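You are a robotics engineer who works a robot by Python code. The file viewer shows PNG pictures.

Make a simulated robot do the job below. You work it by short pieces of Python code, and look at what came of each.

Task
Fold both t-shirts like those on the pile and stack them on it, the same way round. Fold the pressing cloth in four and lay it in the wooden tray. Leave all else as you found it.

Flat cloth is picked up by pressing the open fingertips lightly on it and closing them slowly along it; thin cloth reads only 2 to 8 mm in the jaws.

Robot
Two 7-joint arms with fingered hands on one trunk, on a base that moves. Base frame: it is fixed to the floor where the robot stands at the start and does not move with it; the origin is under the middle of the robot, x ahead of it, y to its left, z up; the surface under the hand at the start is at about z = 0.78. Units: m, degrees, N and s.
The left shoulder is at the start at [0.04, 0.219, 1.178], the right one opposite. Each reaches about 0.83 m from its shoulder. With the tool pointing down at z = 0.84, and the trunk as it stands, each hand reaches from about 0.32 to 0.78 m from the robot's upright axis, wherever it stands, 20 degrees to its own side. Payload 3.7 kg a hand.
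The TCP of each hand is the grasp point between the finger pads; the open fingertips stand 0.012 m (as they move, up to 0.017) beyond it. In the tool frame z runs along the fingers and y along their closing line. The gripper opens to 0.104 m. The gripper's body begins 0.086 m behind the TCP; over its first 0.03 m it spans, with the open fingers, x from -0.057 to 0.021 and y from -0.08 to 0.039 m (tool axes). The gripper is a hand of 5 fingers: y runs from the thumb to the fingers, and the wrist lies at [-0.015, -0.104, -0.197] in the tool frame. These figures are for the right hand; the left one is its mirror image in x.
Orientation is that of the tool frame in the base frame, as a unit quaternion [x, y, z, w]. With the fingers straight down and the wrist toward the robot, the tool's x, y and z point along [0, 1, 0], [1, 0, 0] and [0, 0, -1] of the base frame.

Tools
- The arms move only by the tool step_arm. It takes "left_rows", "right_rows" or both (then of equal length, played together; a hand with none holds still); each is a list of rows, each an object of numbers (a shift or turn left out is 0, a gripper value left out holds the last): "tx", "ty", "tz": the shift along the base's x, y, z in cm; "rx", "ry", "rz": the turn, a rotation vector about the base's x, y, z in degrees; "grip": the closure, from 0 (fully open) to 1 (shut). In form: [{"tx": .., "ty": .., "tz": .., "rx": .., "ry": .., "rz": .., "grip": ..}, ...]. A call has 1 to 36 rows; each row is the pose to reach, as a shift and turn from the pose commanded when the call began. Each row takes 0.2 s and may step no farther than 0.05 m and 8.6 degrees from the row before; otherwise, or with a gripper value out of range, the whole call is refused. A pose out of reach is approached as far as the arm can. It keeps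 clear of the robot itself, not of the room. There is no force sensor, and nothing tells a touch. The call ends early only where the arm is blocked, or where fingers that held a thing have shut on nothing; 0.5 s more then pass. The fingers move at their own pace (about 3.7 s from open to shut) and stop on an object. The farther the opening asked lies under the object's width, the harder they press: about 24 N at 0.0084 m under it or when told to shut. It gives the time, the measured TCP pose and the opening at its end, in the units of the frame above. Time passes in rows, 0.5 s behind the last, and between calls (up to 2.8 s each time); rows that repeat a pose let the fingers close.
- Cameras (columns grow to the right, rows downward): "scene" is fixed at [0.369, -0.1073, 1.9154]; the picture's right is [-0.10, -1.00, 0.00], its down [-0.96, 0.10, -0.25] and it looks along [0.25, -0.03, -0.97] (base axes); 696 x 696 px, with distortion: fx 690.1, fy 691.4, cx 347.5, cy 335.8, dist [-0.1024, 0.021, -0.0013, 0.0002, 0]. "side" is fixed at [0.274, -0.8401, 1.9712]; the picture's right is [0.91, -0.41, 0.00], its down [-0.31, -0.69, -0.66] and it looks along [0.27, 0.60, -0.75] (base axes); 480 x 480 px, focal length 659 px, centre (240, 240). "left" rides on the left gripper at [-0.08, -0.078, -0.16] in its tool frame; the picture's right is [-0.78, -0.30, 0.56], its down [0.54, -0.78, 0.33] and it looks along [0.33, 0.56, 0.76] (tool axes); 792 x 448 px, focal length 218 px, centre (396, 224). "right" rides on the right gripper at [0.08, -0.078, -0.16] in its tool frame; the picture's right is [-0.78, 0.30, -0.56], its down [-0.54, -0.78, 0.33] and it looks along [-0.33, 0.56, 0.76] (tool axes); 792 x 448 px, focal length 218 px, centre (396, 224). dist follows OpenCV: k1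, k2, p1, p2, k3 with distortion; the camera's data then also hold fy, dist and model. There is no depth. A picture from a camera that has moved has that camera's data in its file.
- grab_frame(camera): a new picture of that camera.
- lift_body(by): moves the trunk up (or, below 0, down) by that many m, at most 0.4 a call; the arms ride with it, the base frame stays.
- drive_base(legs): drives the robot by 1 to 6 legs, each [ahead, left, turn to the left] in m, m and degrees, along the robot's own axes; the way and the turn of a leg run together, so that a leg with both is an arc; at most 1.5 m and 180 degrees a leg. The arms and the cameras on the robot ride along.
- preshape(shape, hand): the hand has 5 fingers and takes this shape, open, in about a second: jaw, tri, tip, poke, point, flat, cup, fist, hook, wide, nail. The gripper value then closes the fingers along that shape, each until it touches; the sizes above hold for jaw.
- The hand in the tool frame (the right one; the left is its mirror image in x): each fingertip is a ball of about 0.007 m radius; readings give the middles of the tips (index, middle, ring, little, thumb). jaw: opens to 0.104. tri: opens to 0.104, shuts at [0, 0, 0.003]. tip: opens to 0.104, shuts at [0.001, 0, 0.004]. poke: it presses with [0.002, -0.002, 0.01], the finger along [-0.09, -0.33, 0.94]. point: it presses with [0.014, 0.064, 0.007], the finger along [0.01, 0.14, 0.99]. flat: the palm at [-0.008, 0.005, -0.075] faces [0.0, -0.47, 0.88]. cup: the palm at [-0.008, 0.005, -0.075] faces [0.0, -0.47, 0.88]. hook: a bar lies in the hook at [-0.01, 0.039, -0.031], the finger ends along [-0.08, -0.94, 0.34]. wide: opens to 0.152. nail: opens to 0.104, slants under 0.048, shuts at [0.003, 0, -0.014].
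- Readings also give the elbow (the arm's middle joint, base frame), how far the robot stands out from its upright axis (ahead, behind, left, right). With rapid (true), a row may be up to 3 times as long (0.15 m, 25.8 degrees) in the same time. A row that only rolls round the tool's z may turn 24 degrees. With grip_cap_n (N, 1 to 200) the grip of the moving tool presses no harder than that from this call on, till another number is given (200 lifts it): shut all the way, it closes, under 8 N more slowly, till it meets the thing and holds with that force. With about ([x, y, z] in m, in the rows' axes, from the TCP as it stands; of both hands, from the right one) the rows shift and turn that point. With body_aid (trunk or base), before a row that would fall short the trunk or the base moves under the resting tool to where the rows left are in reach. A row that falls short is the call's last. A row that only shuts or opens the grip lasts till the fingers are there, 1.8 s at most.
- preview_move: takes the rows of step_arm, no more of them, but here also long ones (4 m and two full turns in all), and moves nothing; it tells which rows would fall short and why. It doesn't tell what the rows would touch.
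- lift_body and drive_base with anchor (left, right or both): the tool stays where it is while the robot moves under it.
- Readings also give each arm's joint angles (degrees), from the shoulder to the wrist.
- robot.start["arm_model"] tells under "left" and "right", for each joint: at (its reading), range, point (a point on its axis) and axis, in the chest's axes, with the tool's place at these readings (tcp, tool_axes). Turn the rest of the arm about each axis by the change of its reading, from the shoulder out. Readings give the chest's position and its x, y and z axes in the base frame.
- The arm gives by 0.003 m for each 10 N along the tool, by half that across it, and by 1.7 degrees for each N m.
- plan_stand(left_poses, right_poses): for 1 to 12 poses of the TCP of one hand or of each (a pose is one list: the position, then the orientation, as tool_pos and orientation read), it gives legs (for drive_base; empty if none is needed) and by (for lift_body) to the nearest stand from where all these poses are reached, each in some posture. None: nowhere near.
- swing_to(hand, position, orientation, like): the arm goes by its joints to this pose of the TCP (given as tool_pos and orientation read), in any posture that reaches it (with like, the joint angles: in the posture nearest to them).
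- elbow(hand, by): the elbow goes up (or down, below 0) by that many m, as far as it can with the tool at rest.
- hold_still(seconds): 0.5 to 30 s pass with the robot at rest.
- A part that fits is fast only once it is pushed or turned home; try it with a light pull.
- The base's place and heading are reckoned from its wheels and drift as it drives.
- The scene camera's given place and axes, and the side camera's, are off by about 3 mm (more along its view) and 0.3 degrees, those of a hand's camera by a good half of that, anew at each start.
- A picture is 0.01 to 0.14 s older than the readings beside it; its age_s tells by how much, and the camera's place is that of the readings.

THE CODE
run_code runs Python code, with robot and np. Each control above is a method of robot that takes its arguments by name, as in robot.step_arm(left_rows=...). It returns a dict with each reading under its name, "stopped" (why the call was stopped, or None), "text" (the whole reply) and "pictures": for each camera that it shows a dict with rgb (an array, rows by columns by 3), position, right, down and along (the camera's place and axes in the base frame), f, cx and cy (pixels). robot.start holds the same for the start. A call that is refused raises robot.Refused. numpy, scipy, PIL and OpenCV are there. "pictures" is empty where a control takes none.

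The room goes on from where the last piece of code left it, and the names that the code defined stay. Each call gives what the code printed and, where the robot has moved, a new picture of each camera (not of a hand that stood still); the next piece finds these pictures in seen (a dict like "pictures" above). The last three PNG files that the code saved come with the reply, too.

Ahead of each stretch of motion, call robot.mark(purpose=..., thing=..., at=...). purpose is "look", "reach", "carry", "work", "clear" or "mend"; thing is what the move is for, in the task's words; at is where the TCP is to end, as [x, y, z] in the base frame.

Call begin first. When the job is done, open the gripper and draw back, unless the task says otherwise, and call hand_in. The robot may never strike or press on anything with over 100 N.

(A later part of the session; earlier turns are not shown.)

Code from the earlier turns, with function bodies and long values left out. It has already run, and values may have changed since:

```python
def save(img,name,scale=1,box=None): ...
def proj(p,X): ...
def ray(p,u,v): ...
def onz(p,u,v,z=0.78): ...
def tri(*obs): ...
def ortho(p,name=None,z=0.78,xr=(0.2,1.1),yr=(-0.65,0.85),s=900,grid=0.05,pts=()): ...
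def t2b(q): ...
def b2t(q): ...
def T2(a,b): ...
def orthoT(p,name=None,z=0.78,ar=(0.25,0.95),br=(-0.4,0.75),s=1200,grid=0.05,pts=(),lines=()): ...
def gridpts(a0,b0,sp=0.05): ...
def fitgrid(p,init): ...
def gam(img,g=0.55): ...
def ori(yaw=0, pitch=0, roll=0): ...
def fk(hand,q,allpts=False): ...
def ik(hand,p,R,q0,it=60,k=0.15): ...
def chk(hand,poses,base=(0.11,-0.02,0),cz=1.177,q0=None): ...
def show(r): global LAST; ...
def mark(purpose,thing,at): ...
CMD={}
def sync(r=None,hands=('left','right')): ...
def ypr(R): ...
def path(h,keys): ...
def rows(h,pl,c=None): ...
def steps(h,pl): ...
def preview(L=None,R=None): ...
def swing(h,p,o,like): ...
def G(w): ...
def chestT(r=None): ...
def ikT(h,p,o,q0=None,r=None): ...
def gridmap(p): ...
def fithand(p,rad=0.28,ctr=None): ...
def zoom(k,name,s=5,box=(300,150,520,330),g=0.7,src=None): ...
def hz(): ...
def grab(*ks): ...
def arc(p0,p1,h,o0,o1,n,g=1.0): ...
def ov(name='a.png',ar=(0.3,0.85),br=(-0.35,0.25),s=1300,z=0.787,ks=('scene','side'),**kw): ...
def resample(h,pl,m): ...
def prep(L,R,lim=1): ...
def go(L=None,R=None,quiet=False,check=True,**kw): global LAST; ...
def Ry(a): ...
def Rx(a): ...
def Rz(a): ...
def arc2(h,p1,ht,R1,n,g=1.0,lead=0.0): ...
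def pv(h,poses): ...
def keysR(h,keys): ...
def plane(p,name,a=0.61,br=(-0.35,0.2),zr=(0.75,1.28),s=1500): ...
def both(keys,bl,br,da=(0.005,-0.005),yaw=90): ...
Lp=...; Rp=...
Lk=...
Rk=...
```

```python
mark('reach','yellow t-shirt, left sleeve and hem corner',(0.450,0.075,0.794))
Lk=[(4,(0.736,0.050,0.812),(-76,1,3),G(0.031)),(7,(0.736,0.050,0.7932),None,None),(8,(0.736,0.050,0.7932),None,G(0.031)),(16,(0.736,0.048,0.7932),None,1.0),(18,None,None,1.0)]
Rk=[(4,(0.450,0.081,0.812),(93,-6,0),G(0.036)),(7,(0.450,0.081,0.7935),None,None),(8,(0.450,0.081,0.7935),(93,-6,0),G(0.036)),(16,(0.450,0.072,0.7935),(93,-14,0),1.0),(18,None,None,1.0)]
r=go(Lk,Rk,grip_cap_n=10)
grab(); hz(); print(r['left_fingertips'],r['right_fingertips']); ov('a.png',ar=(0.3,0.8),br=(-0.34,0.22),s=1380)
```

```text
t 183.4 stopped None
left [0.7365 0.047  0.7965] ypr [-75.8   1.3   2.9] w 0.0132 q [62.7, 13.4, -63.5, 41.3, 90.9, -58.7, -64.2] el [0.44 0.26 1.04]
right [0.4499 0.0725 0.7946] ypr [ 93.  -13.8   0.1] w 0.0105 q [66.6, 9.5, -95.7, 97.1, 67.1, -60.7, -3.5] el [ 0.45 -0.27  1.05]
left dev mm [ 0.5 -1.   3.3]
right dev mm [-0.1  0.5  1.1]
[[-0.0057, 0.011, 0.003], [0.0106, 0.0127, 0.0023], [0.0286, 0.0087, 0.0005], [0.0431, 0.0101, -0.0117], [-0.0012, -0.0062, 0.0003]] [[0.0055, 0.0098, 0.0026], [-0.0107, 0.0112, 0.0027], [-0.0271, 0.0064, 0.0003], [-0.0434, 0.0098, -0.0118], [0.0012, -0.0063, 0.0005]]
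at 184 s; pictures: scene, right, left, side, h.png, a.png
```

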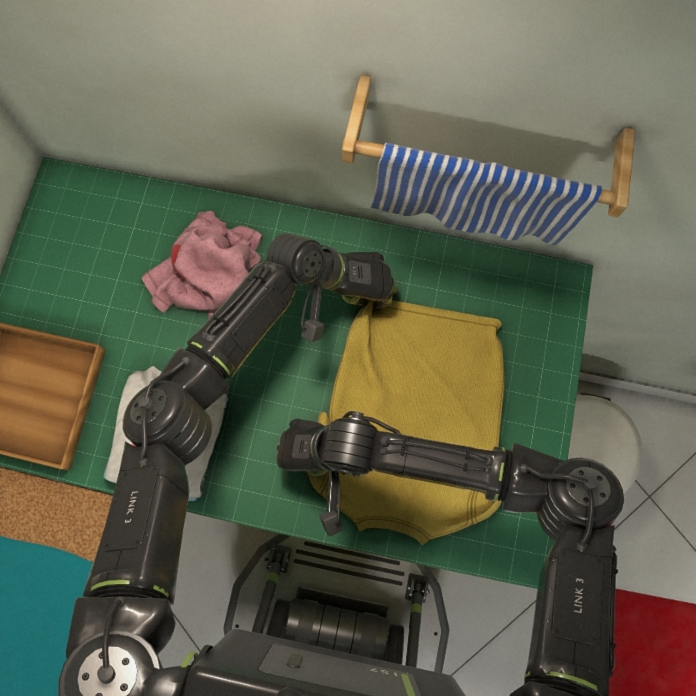

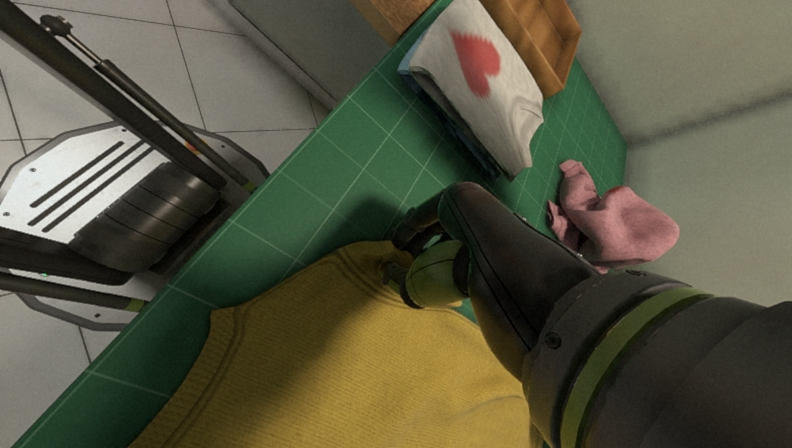

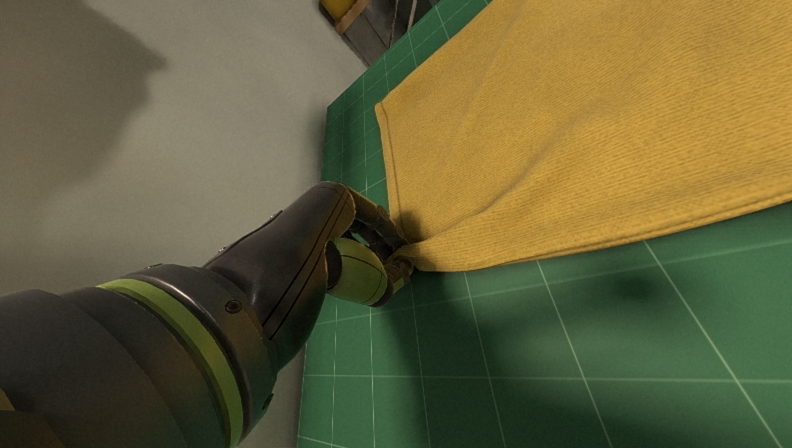

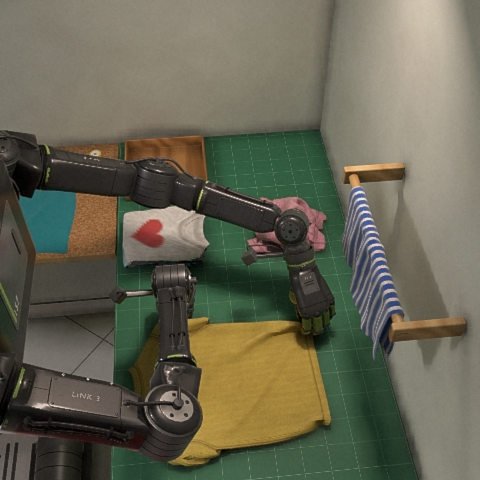

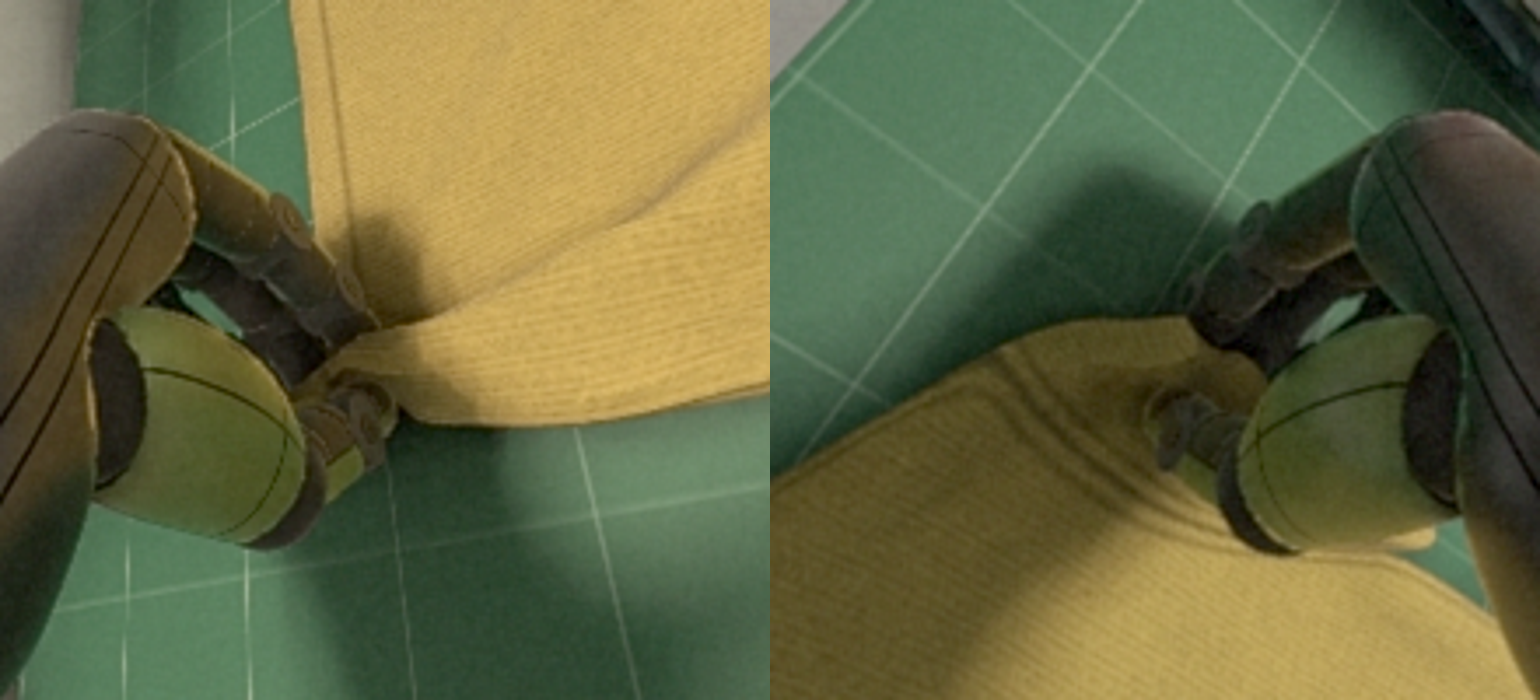

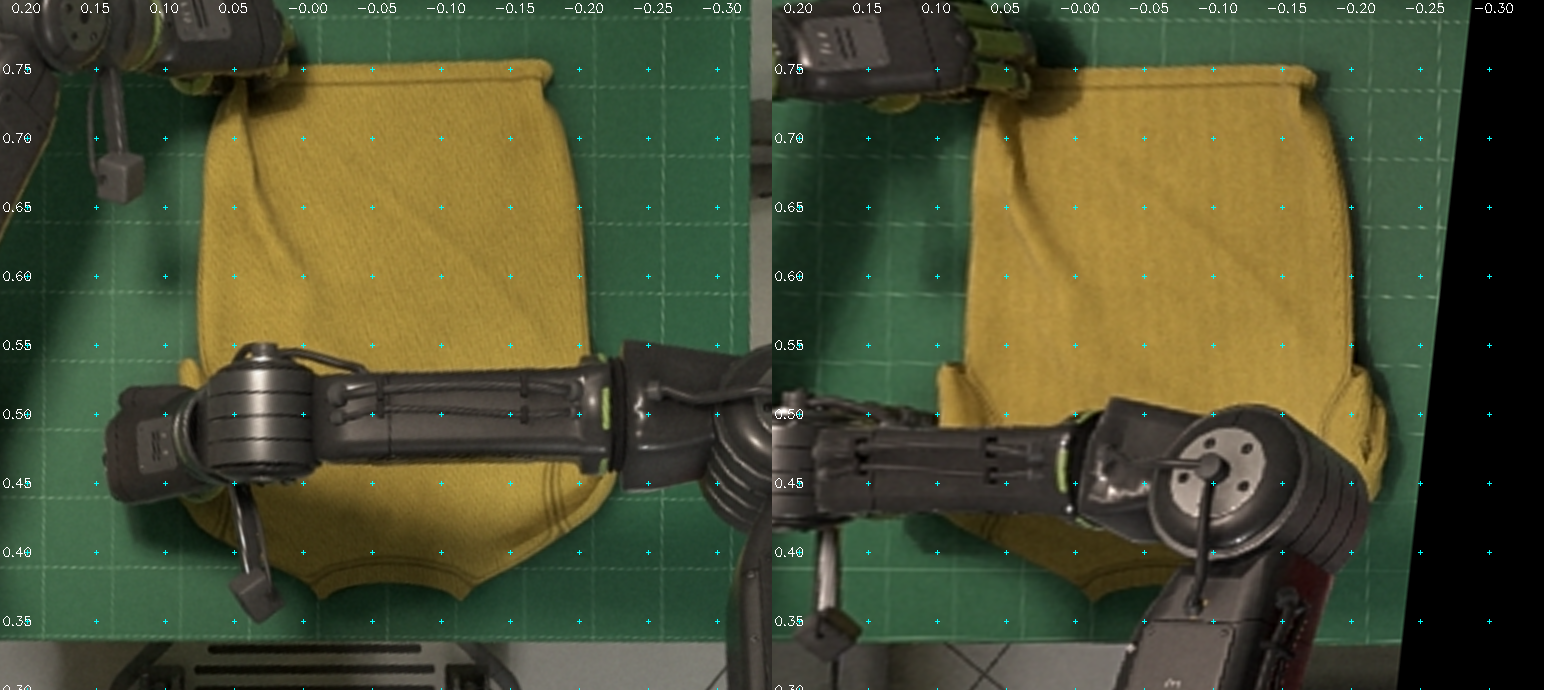

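```python
La=arc2('left',(0.735,0.016,0.808),0.02,ori(-68,-8,12),13)
Ra=arc2('right',(0.450,-0.014,0.811),0.04,ori(90,22,0),13)
mark('work','yellow t-shirt, fold left side in',(0.450,-0.014,0.811))
r=go(La,Ra)
grab(); hz(); ov('a.png',ar=(0.3,0.8),br=(-0.34,0.22),s=1380)
```

```text
t 187.5 stopped None
left [0.7342 0.0169 0.8077] ypr [-68.3  -7.8  11.7] w 0.0115 q [65.3, 13.4, -73.6, 55.8, 70.5, -54.0, -34.7] el [0.45 0.25 1.05]
right [ 0.4501 -0.014   0.8112] ypr [90.  22.2 -0.2] w 0.0046 q [49.9, 43.9, -85.2, 110.5, 96.2, -27.7, -49.7] el [ 0.34 -0.44  1.02]
left dev mm [-0.8  0.9 -0.3]
right dev mm [ 0.1 -0.   0.2]
at 188 s; pictures: scene, right, left, side, h.png, a.png
```

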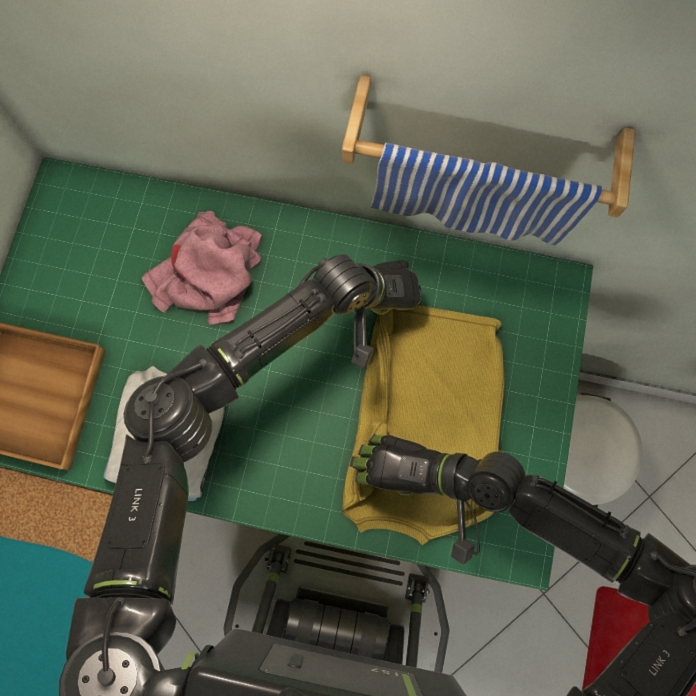

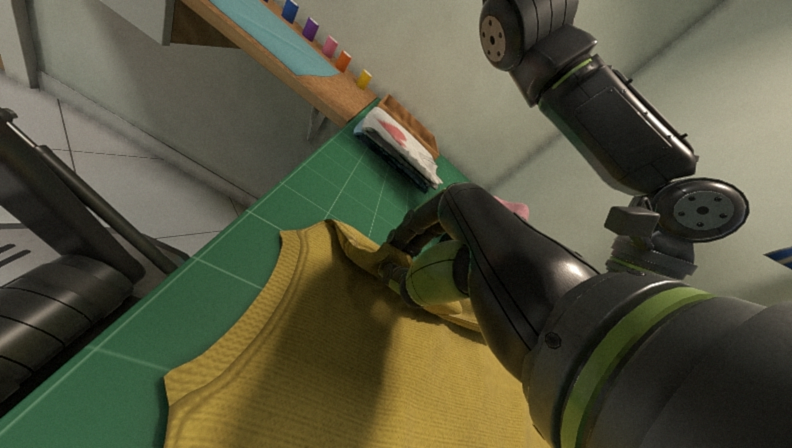

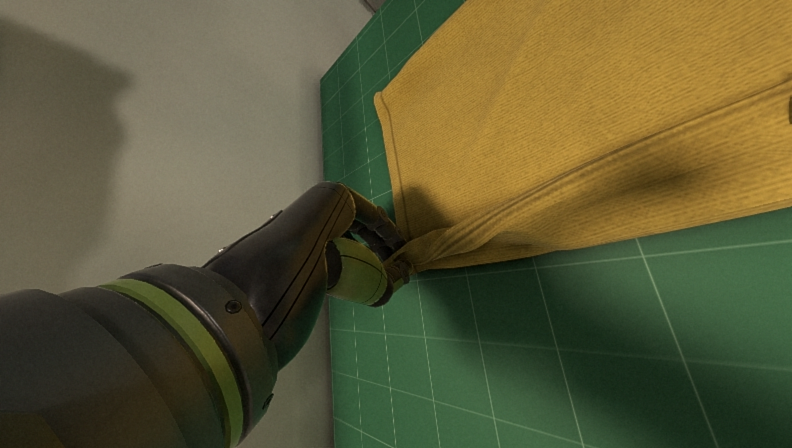

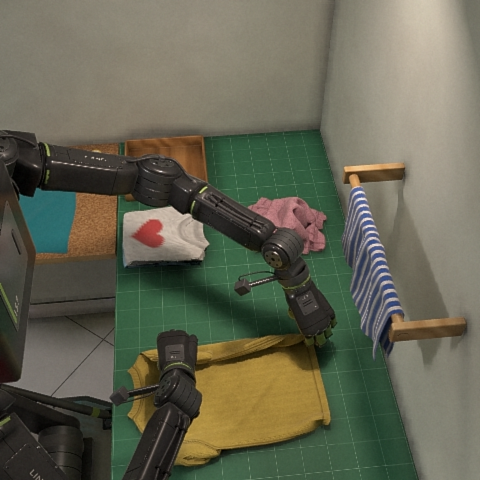

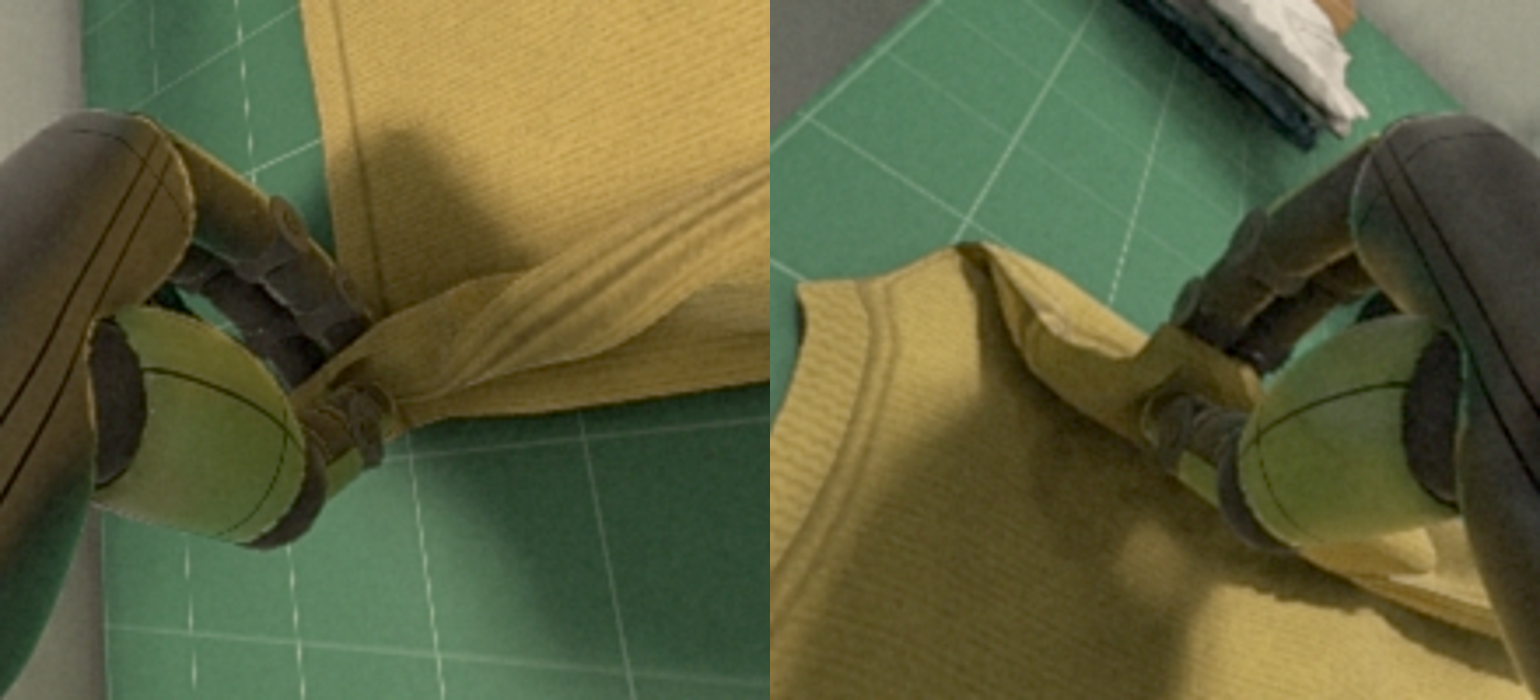

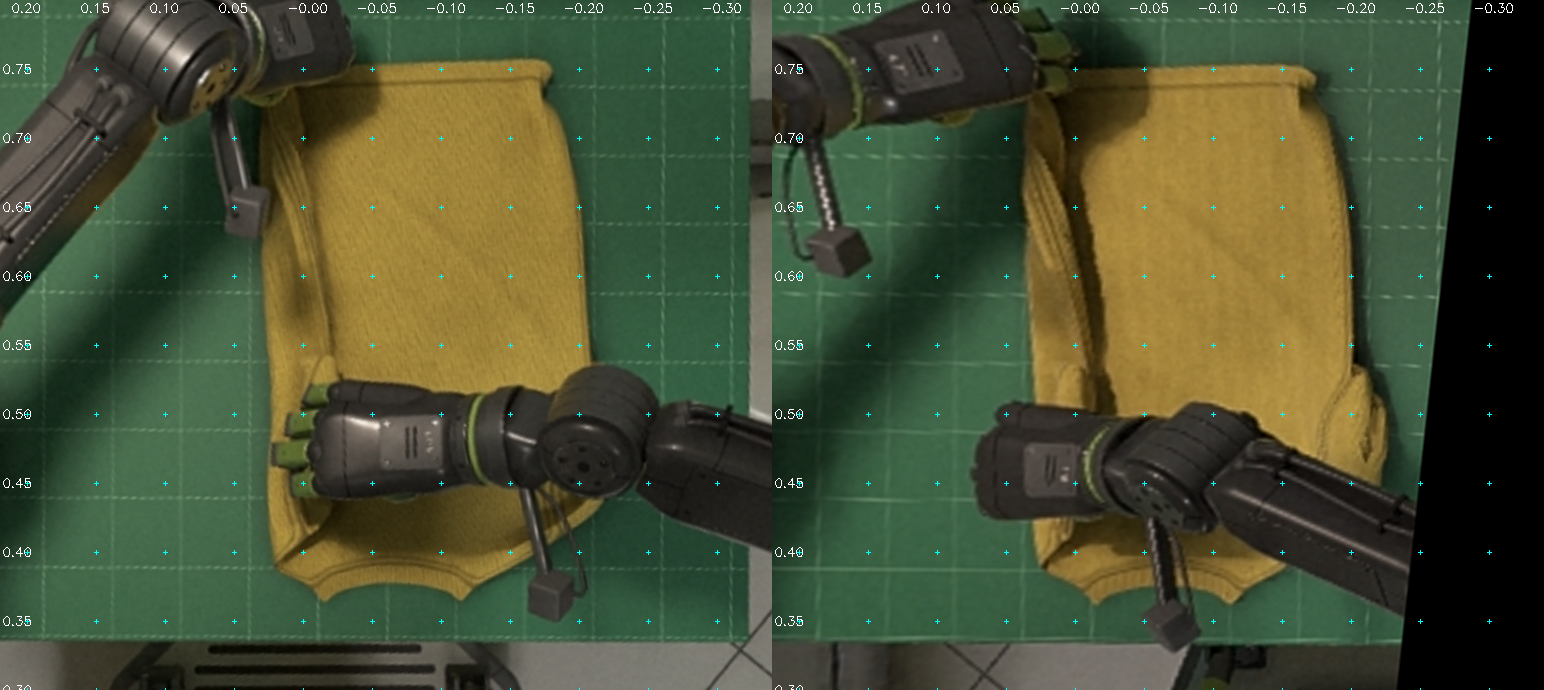

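```python
mark('clear','yellow t-shirt, left fold',(0.73,-0.04,0.83))
Lk=[(2,(0.735,0.008,0.806),(-68,-4,10),1.0),(6,(0.737,-0.010,0.8045),(-68,6,6),G(0.03)),(10,(0.737,-0.042,0.8045),(-66,8,6),None),(13,(0.72,-0.05,0.84),(-66,4,5),G(0.034))]
Rk=[(2,(0.450,-0.018,0.809),(90,22,0),1.0),(6,(0.452,-0.032,0.807),(90,8,0),G(0.03)),(10,(0.455,-0.072,0.808),(90,0,0),None),(13,(0.47,-0.11,0.84),(88,0,0),G(0.032))]
r=go(Lk,Rk,quiet=True)
mark('reach','yellow t-shirt, right sleeve and hem corner',(0.46,-0.20,0.84))
Lk=[(6,(0.60,0.01,0.885),(-75,0,0),None),(12,(0.47,-0.07,0.88),(-88,-3,0),None),(18,(0.46,-0.19,0.845),(-92,-6,0),G(0.036))]
Rk=[(6,(0.55,-0.25,0.87),(84,0,0),None),(13,(0.71,-0.20,0.85),(76,2,-3),None),(18,(0.727,-0.17,0.835),(76,2,-3),G(0.031))]
r=go(Lk,Rk)
grab(); ov('a.png',ar=(0.3,0.8),br=(-0.3,0.1),s=1800); ov('b.png',ar=(0.36,0.8),br=(-0.28,0.06),s=2100,ks=('left','right'),z=0.787,grid=0.02)
```

```text
t 195.6 stopped None
left [ 0.4588 -0.1897  0.8459] ypr [-92.   -6.3  -0. ] w 0.0342 q [62.0, 0.8, -82.8, 91.0, 64.6, -65.8, -5.5] el [0.44 0.18 1.03]
right [ 0.727  -0.1695  0.835 ] ypr [76.1  2.3 -2.8] w 0.0314 q [71.2, 28.7, -81.4, 52.2, 112.2, -56.8, -67.4] el [ 0.43 -0.37  1.09]
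left dev mm [-1.2  0.3  0.9]
right dev mm [ 0.   0.5 -0. ]
at 196 s; pictures: scene, right, left, side, a.png, b.png
```

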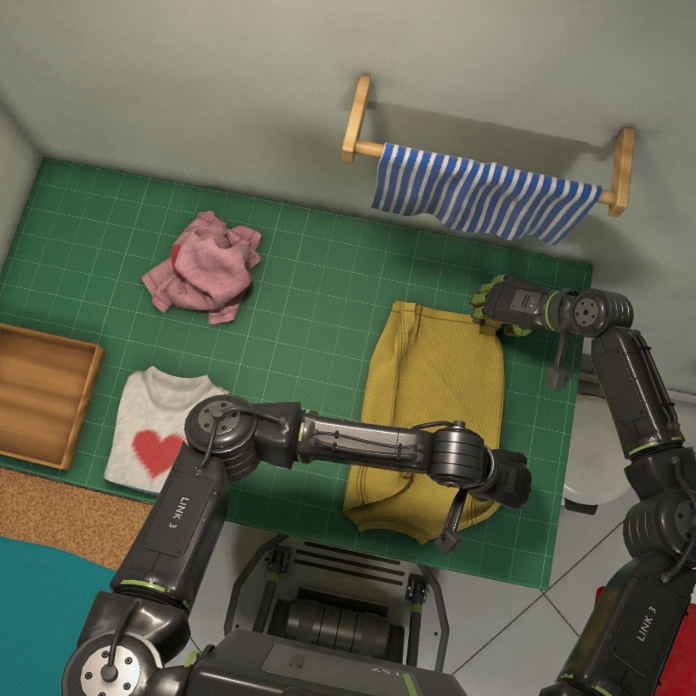

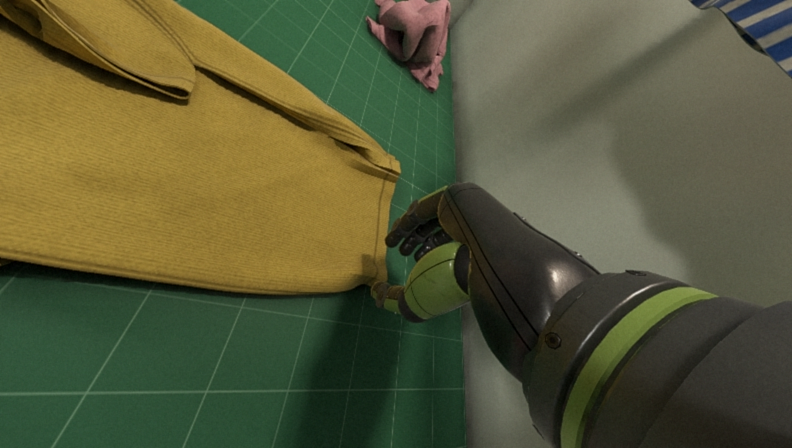

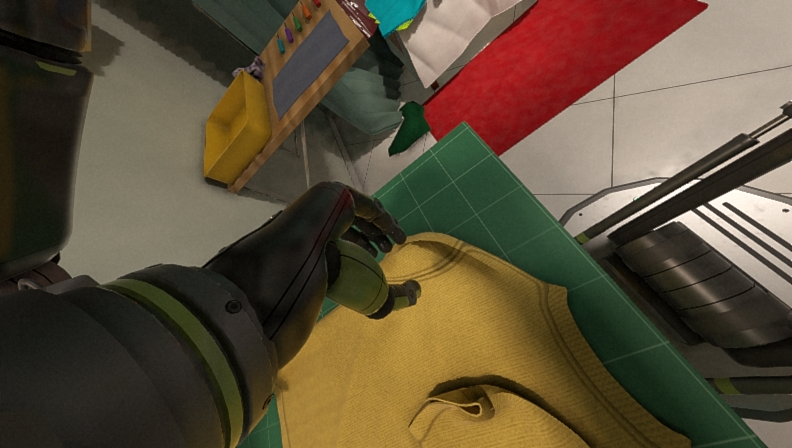

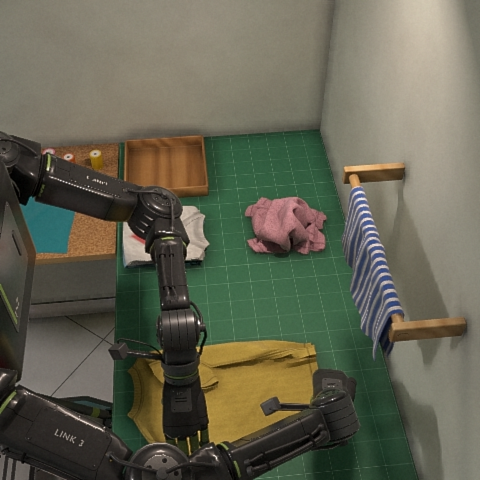

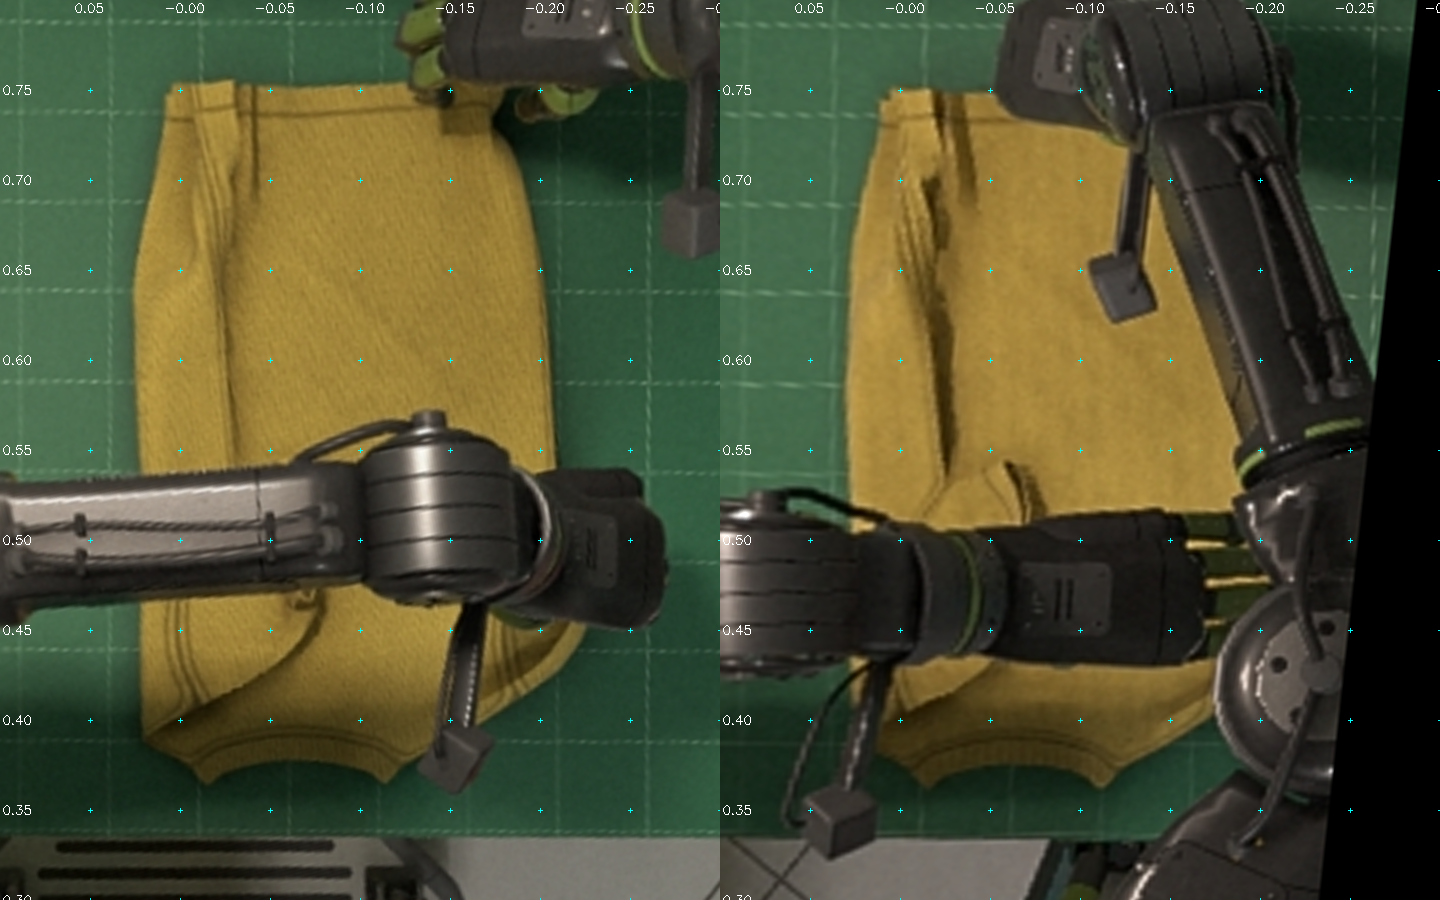

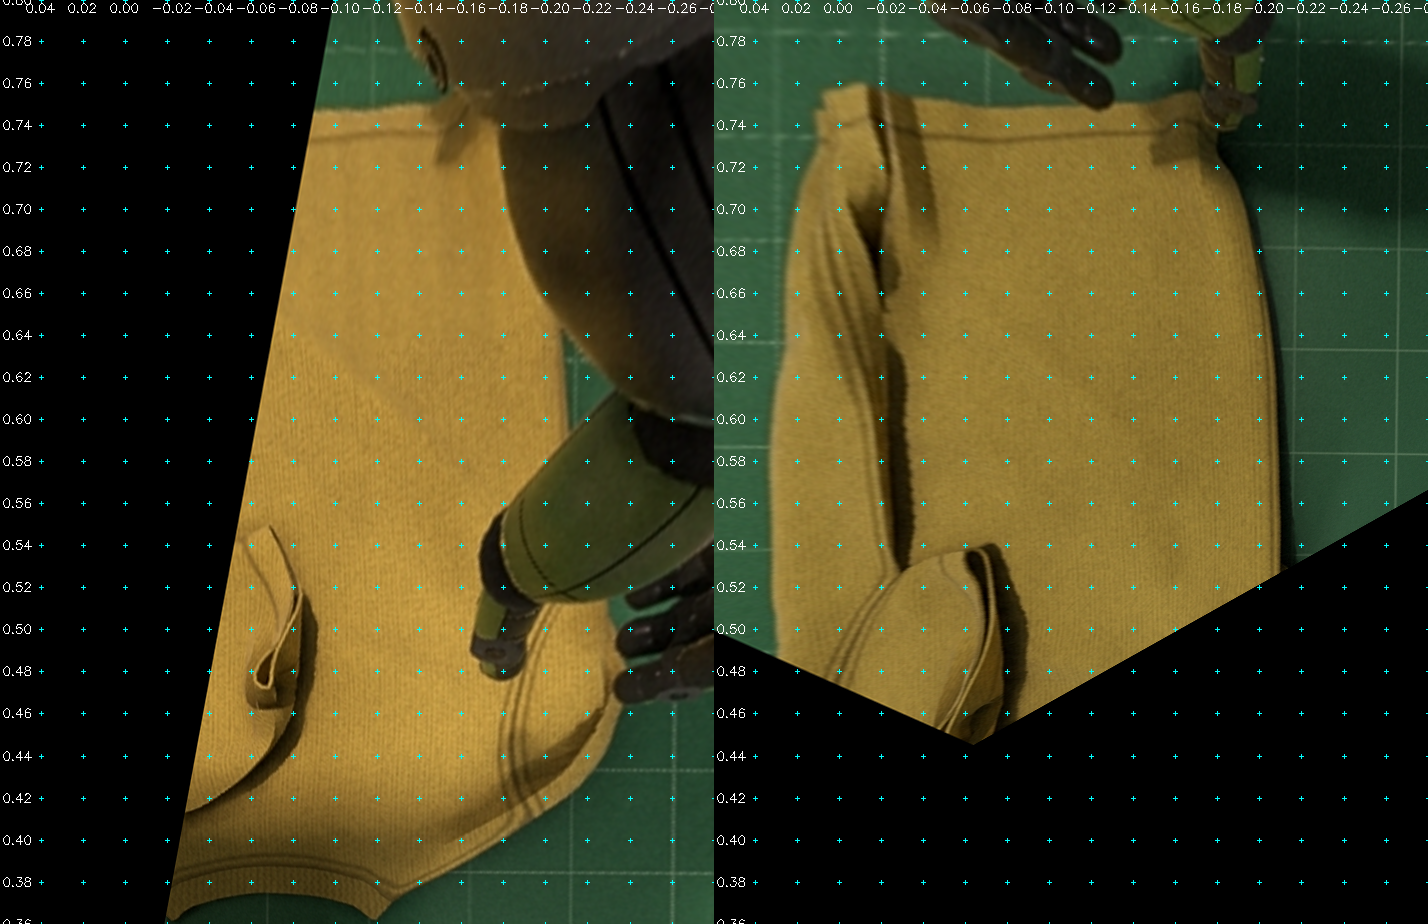

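```python
print({h:(np.round(CMD[h]['p'],4),CMD[h]['g']) for h in CMD})
grab('scene','side','left','right')
ov('o.png',(0.33,0.9),(-0.33,0.25),1400,0.787)
```

```text
{'left': (array([ 0.46 , -0.19 ,  0.845]), 0.6538461538461539), 'right': (array([ 0.727, -0.17 ,  0.835]), 0.7019230769230769)}
at 196 s; pictures: o.png
```

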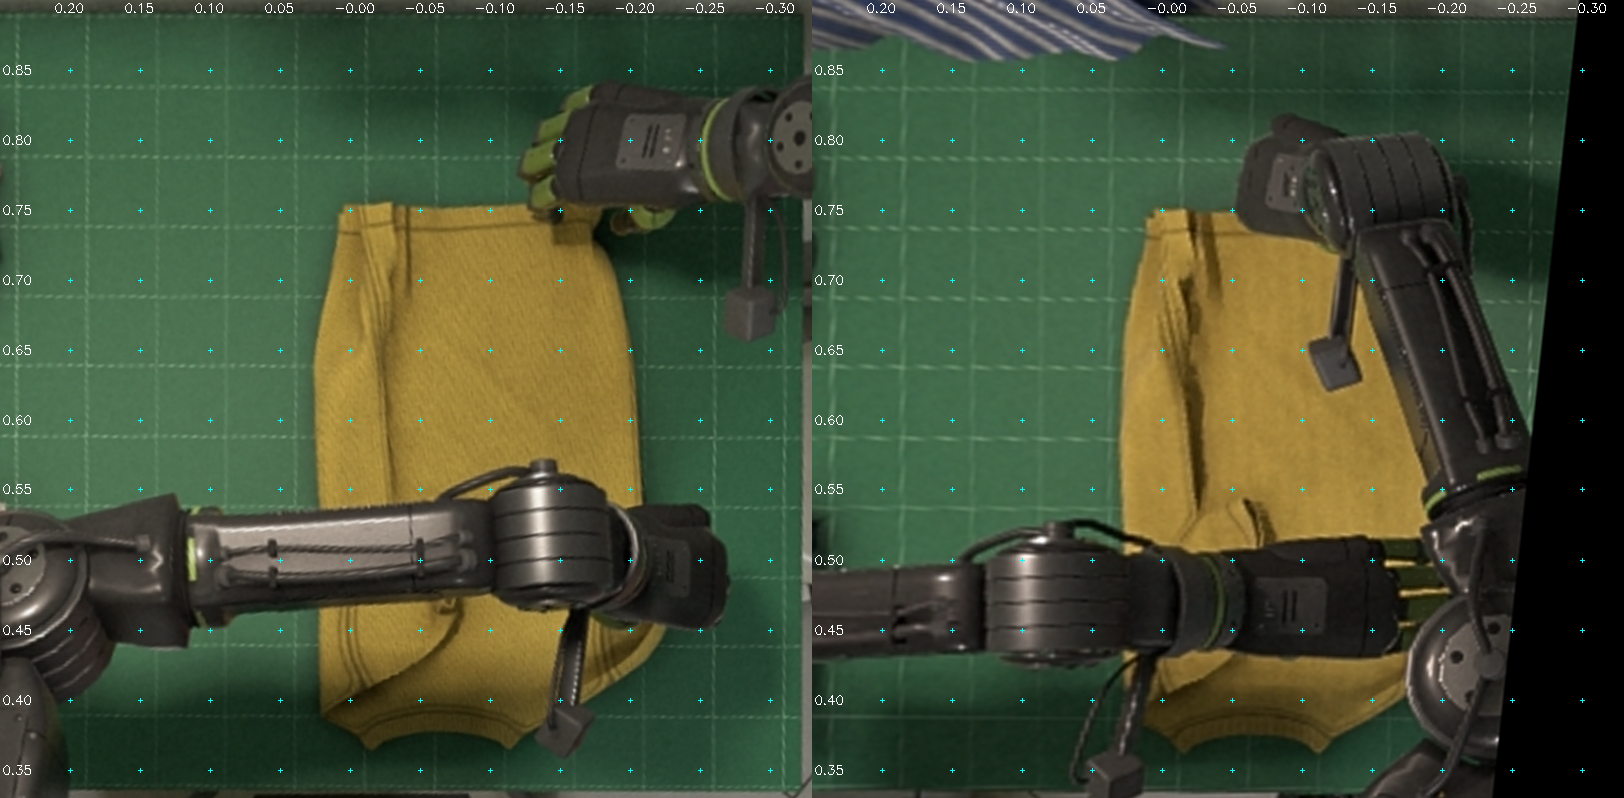

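```python
ov('o.png',(0.35,0.6),(-0.3,-0.05),3000,0.787,ks=('left',))
ov('o2.png',(0.6,0.85),(-0.3,-0.05),3000,0.787,ks=('right',))
hz()
```

```text
at 196 s; pictures: o.png, o2.png, h.png
```

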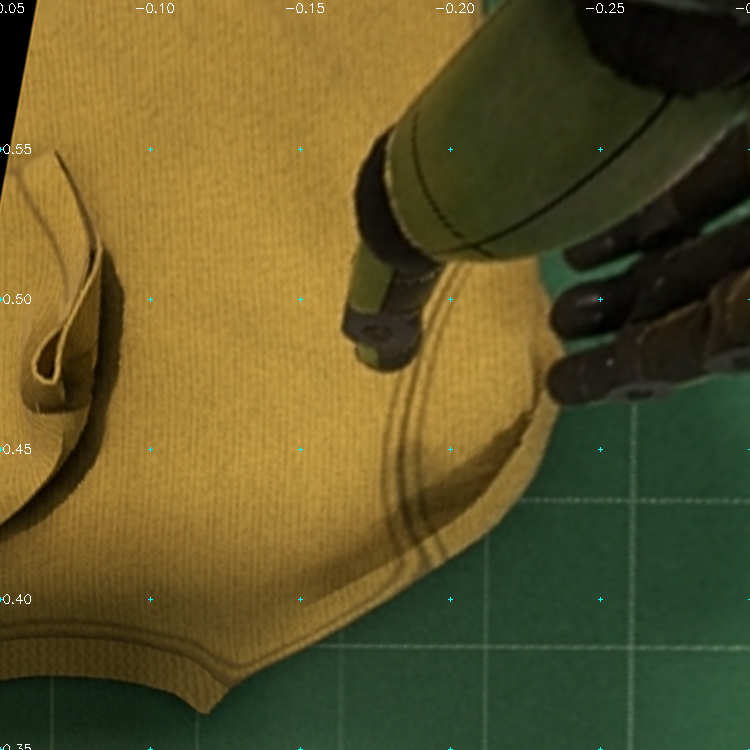

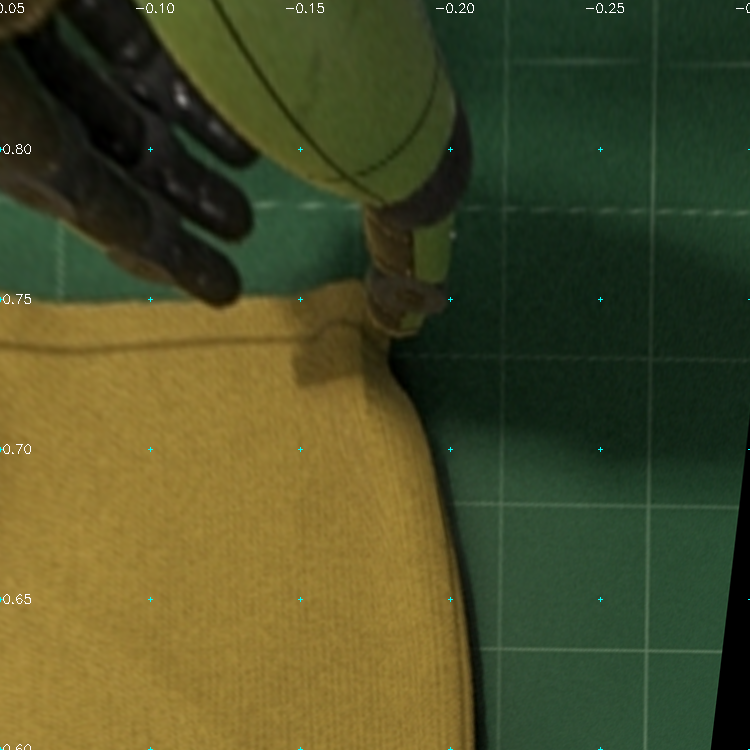

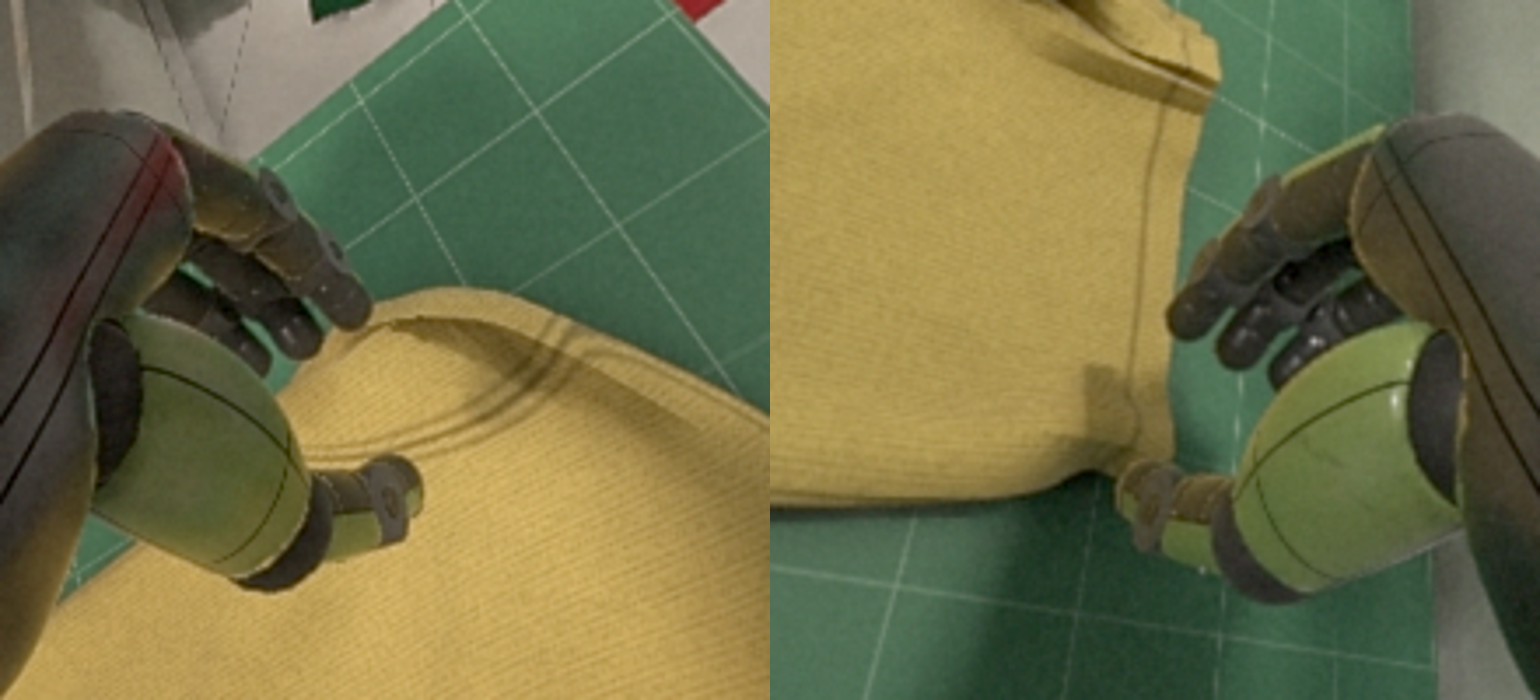

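```python
mark('reach','yellow t-shirt, right sleeve and hem corner',(0.458,-0.211,0.7935))
r=go(L=[(3,(0.458,-0.209,0.808),(-92,-6,0),None),(6,(0.458,-0.211,0.7935),(-92,-6,0),None)],
     R=[(3,(0.729,-0.166,0.806),(76,2,-3),None),(6,(0.729,-0.166,0.793),(76,2,-3),None)],grip_cap_n=10)
grab('left','right'); hz()
```

```text
t 197.3 stopped None
left [ 0.4572 -0.2109  0.7955] ypr [-92.   -5.9   0. ] w 0.0344 q [58.0, -3.0, -86.5, 82.3, 62.0, -59.7, -8.8] el [0.43 0.16 1.01]
right [ 0.7289 -0.1657  0.7961] ypr [75.9  2.3 -2.9] w 0.0316 q [67.4, 24.6, -79.7, 44.9, 112.2, -55.6, -72.9] el [ 0.43 -0.35  1.07]
left dev mm [-0.8  0.1  2. ]
right dev mm [-0.1  0.3  3.1]
at 197 s; pictures: scene, right, left, side, h.png
```

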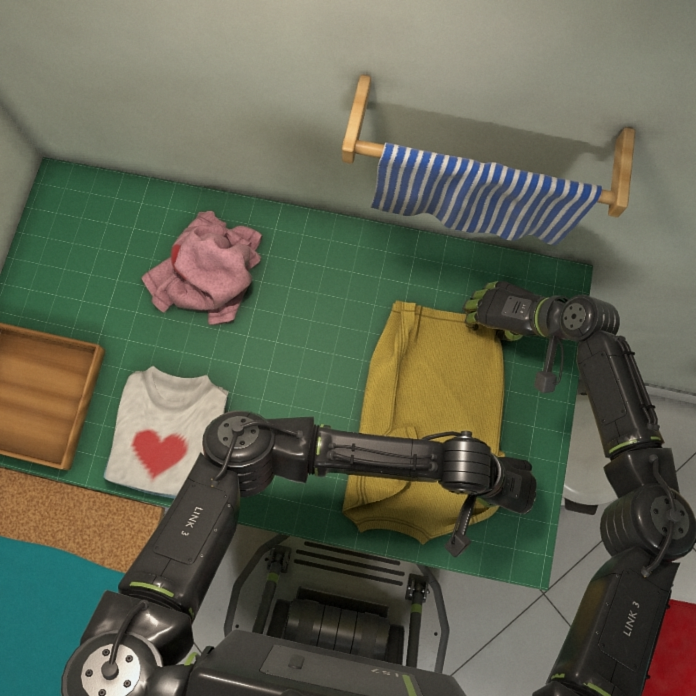

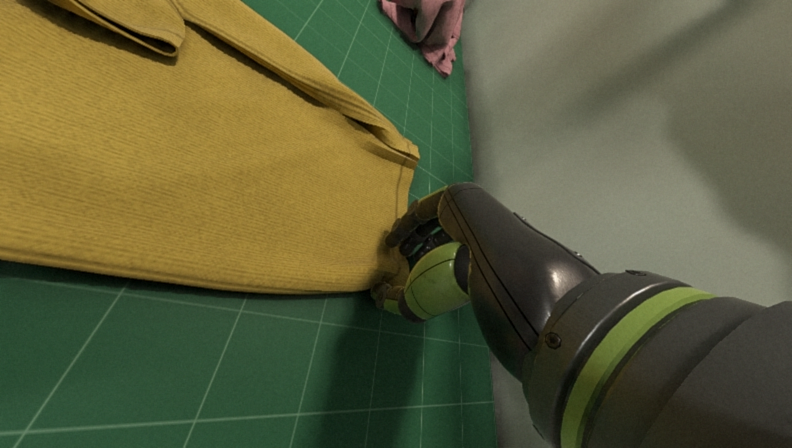

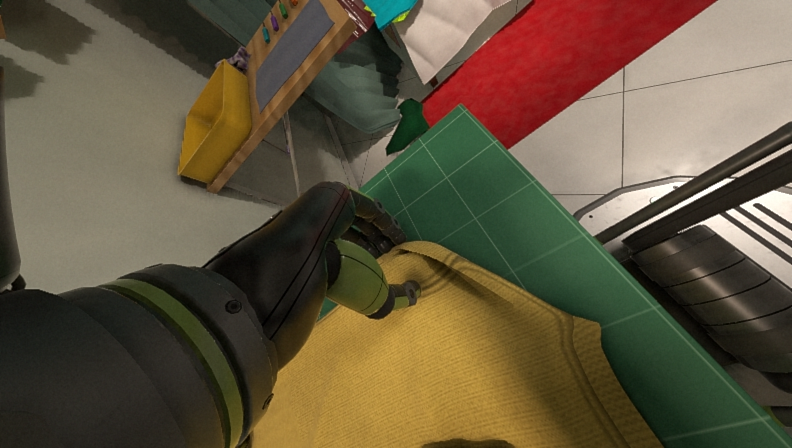

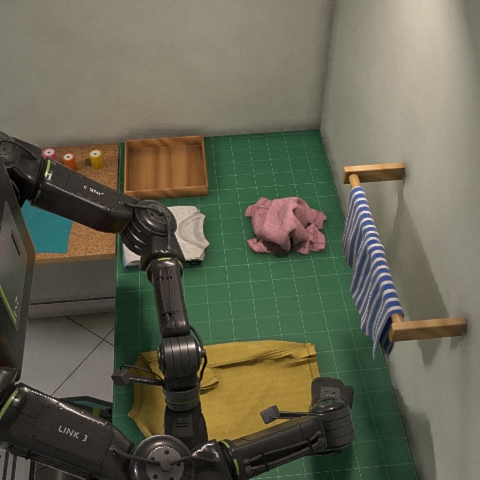

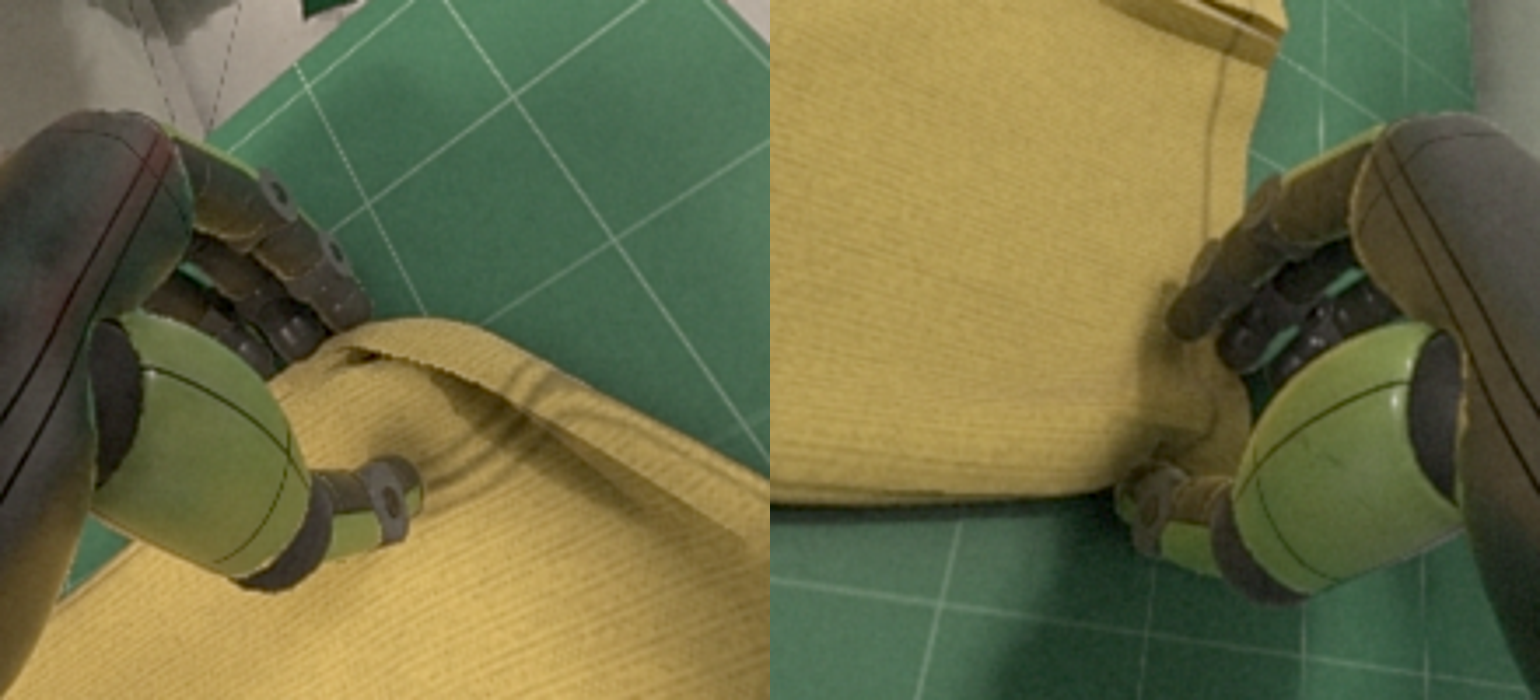

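```python
mark('work','yellow t-shirt, pinch right sleeve and hem corner',(0.458,-0.202,0.7935))
r=go(L=[(8,(0.458,-0.202,0.7935),(-92,-14,0),1.0),(10,None,None,1.0)],
     R=[(8,(0.729,-0.160,0.793),(76,2,-3),1.0),(10,None,None,1.0)],grip_cap_n=10)
grab('left','right'); hz()
```

```text
t 199.8 stopped None
left [ 0.4568 -0.2018  0.7952] ypr [-92.  -13.8  -0.2] w 0.0118 q [60.5, -6.5, -88.0, 79.1, 63.2, -66.5, -7.2] el [0.43 0.14 1.02]
right [ 0.7295 -0.1599  0.7949] ypr [75.9  2.4 -2.9] w 0.012 q [67.3, 24.0, -79.6, 44.7, 112.0, -55.2, -72.6] el [ 0.43 -0.35  1.07]
left dev mm [-1.2  0.2  1.7]
right dev mm [0.5 0.1 1.9]
at 200 s; pictures: scene, right, left, side, h.png
```

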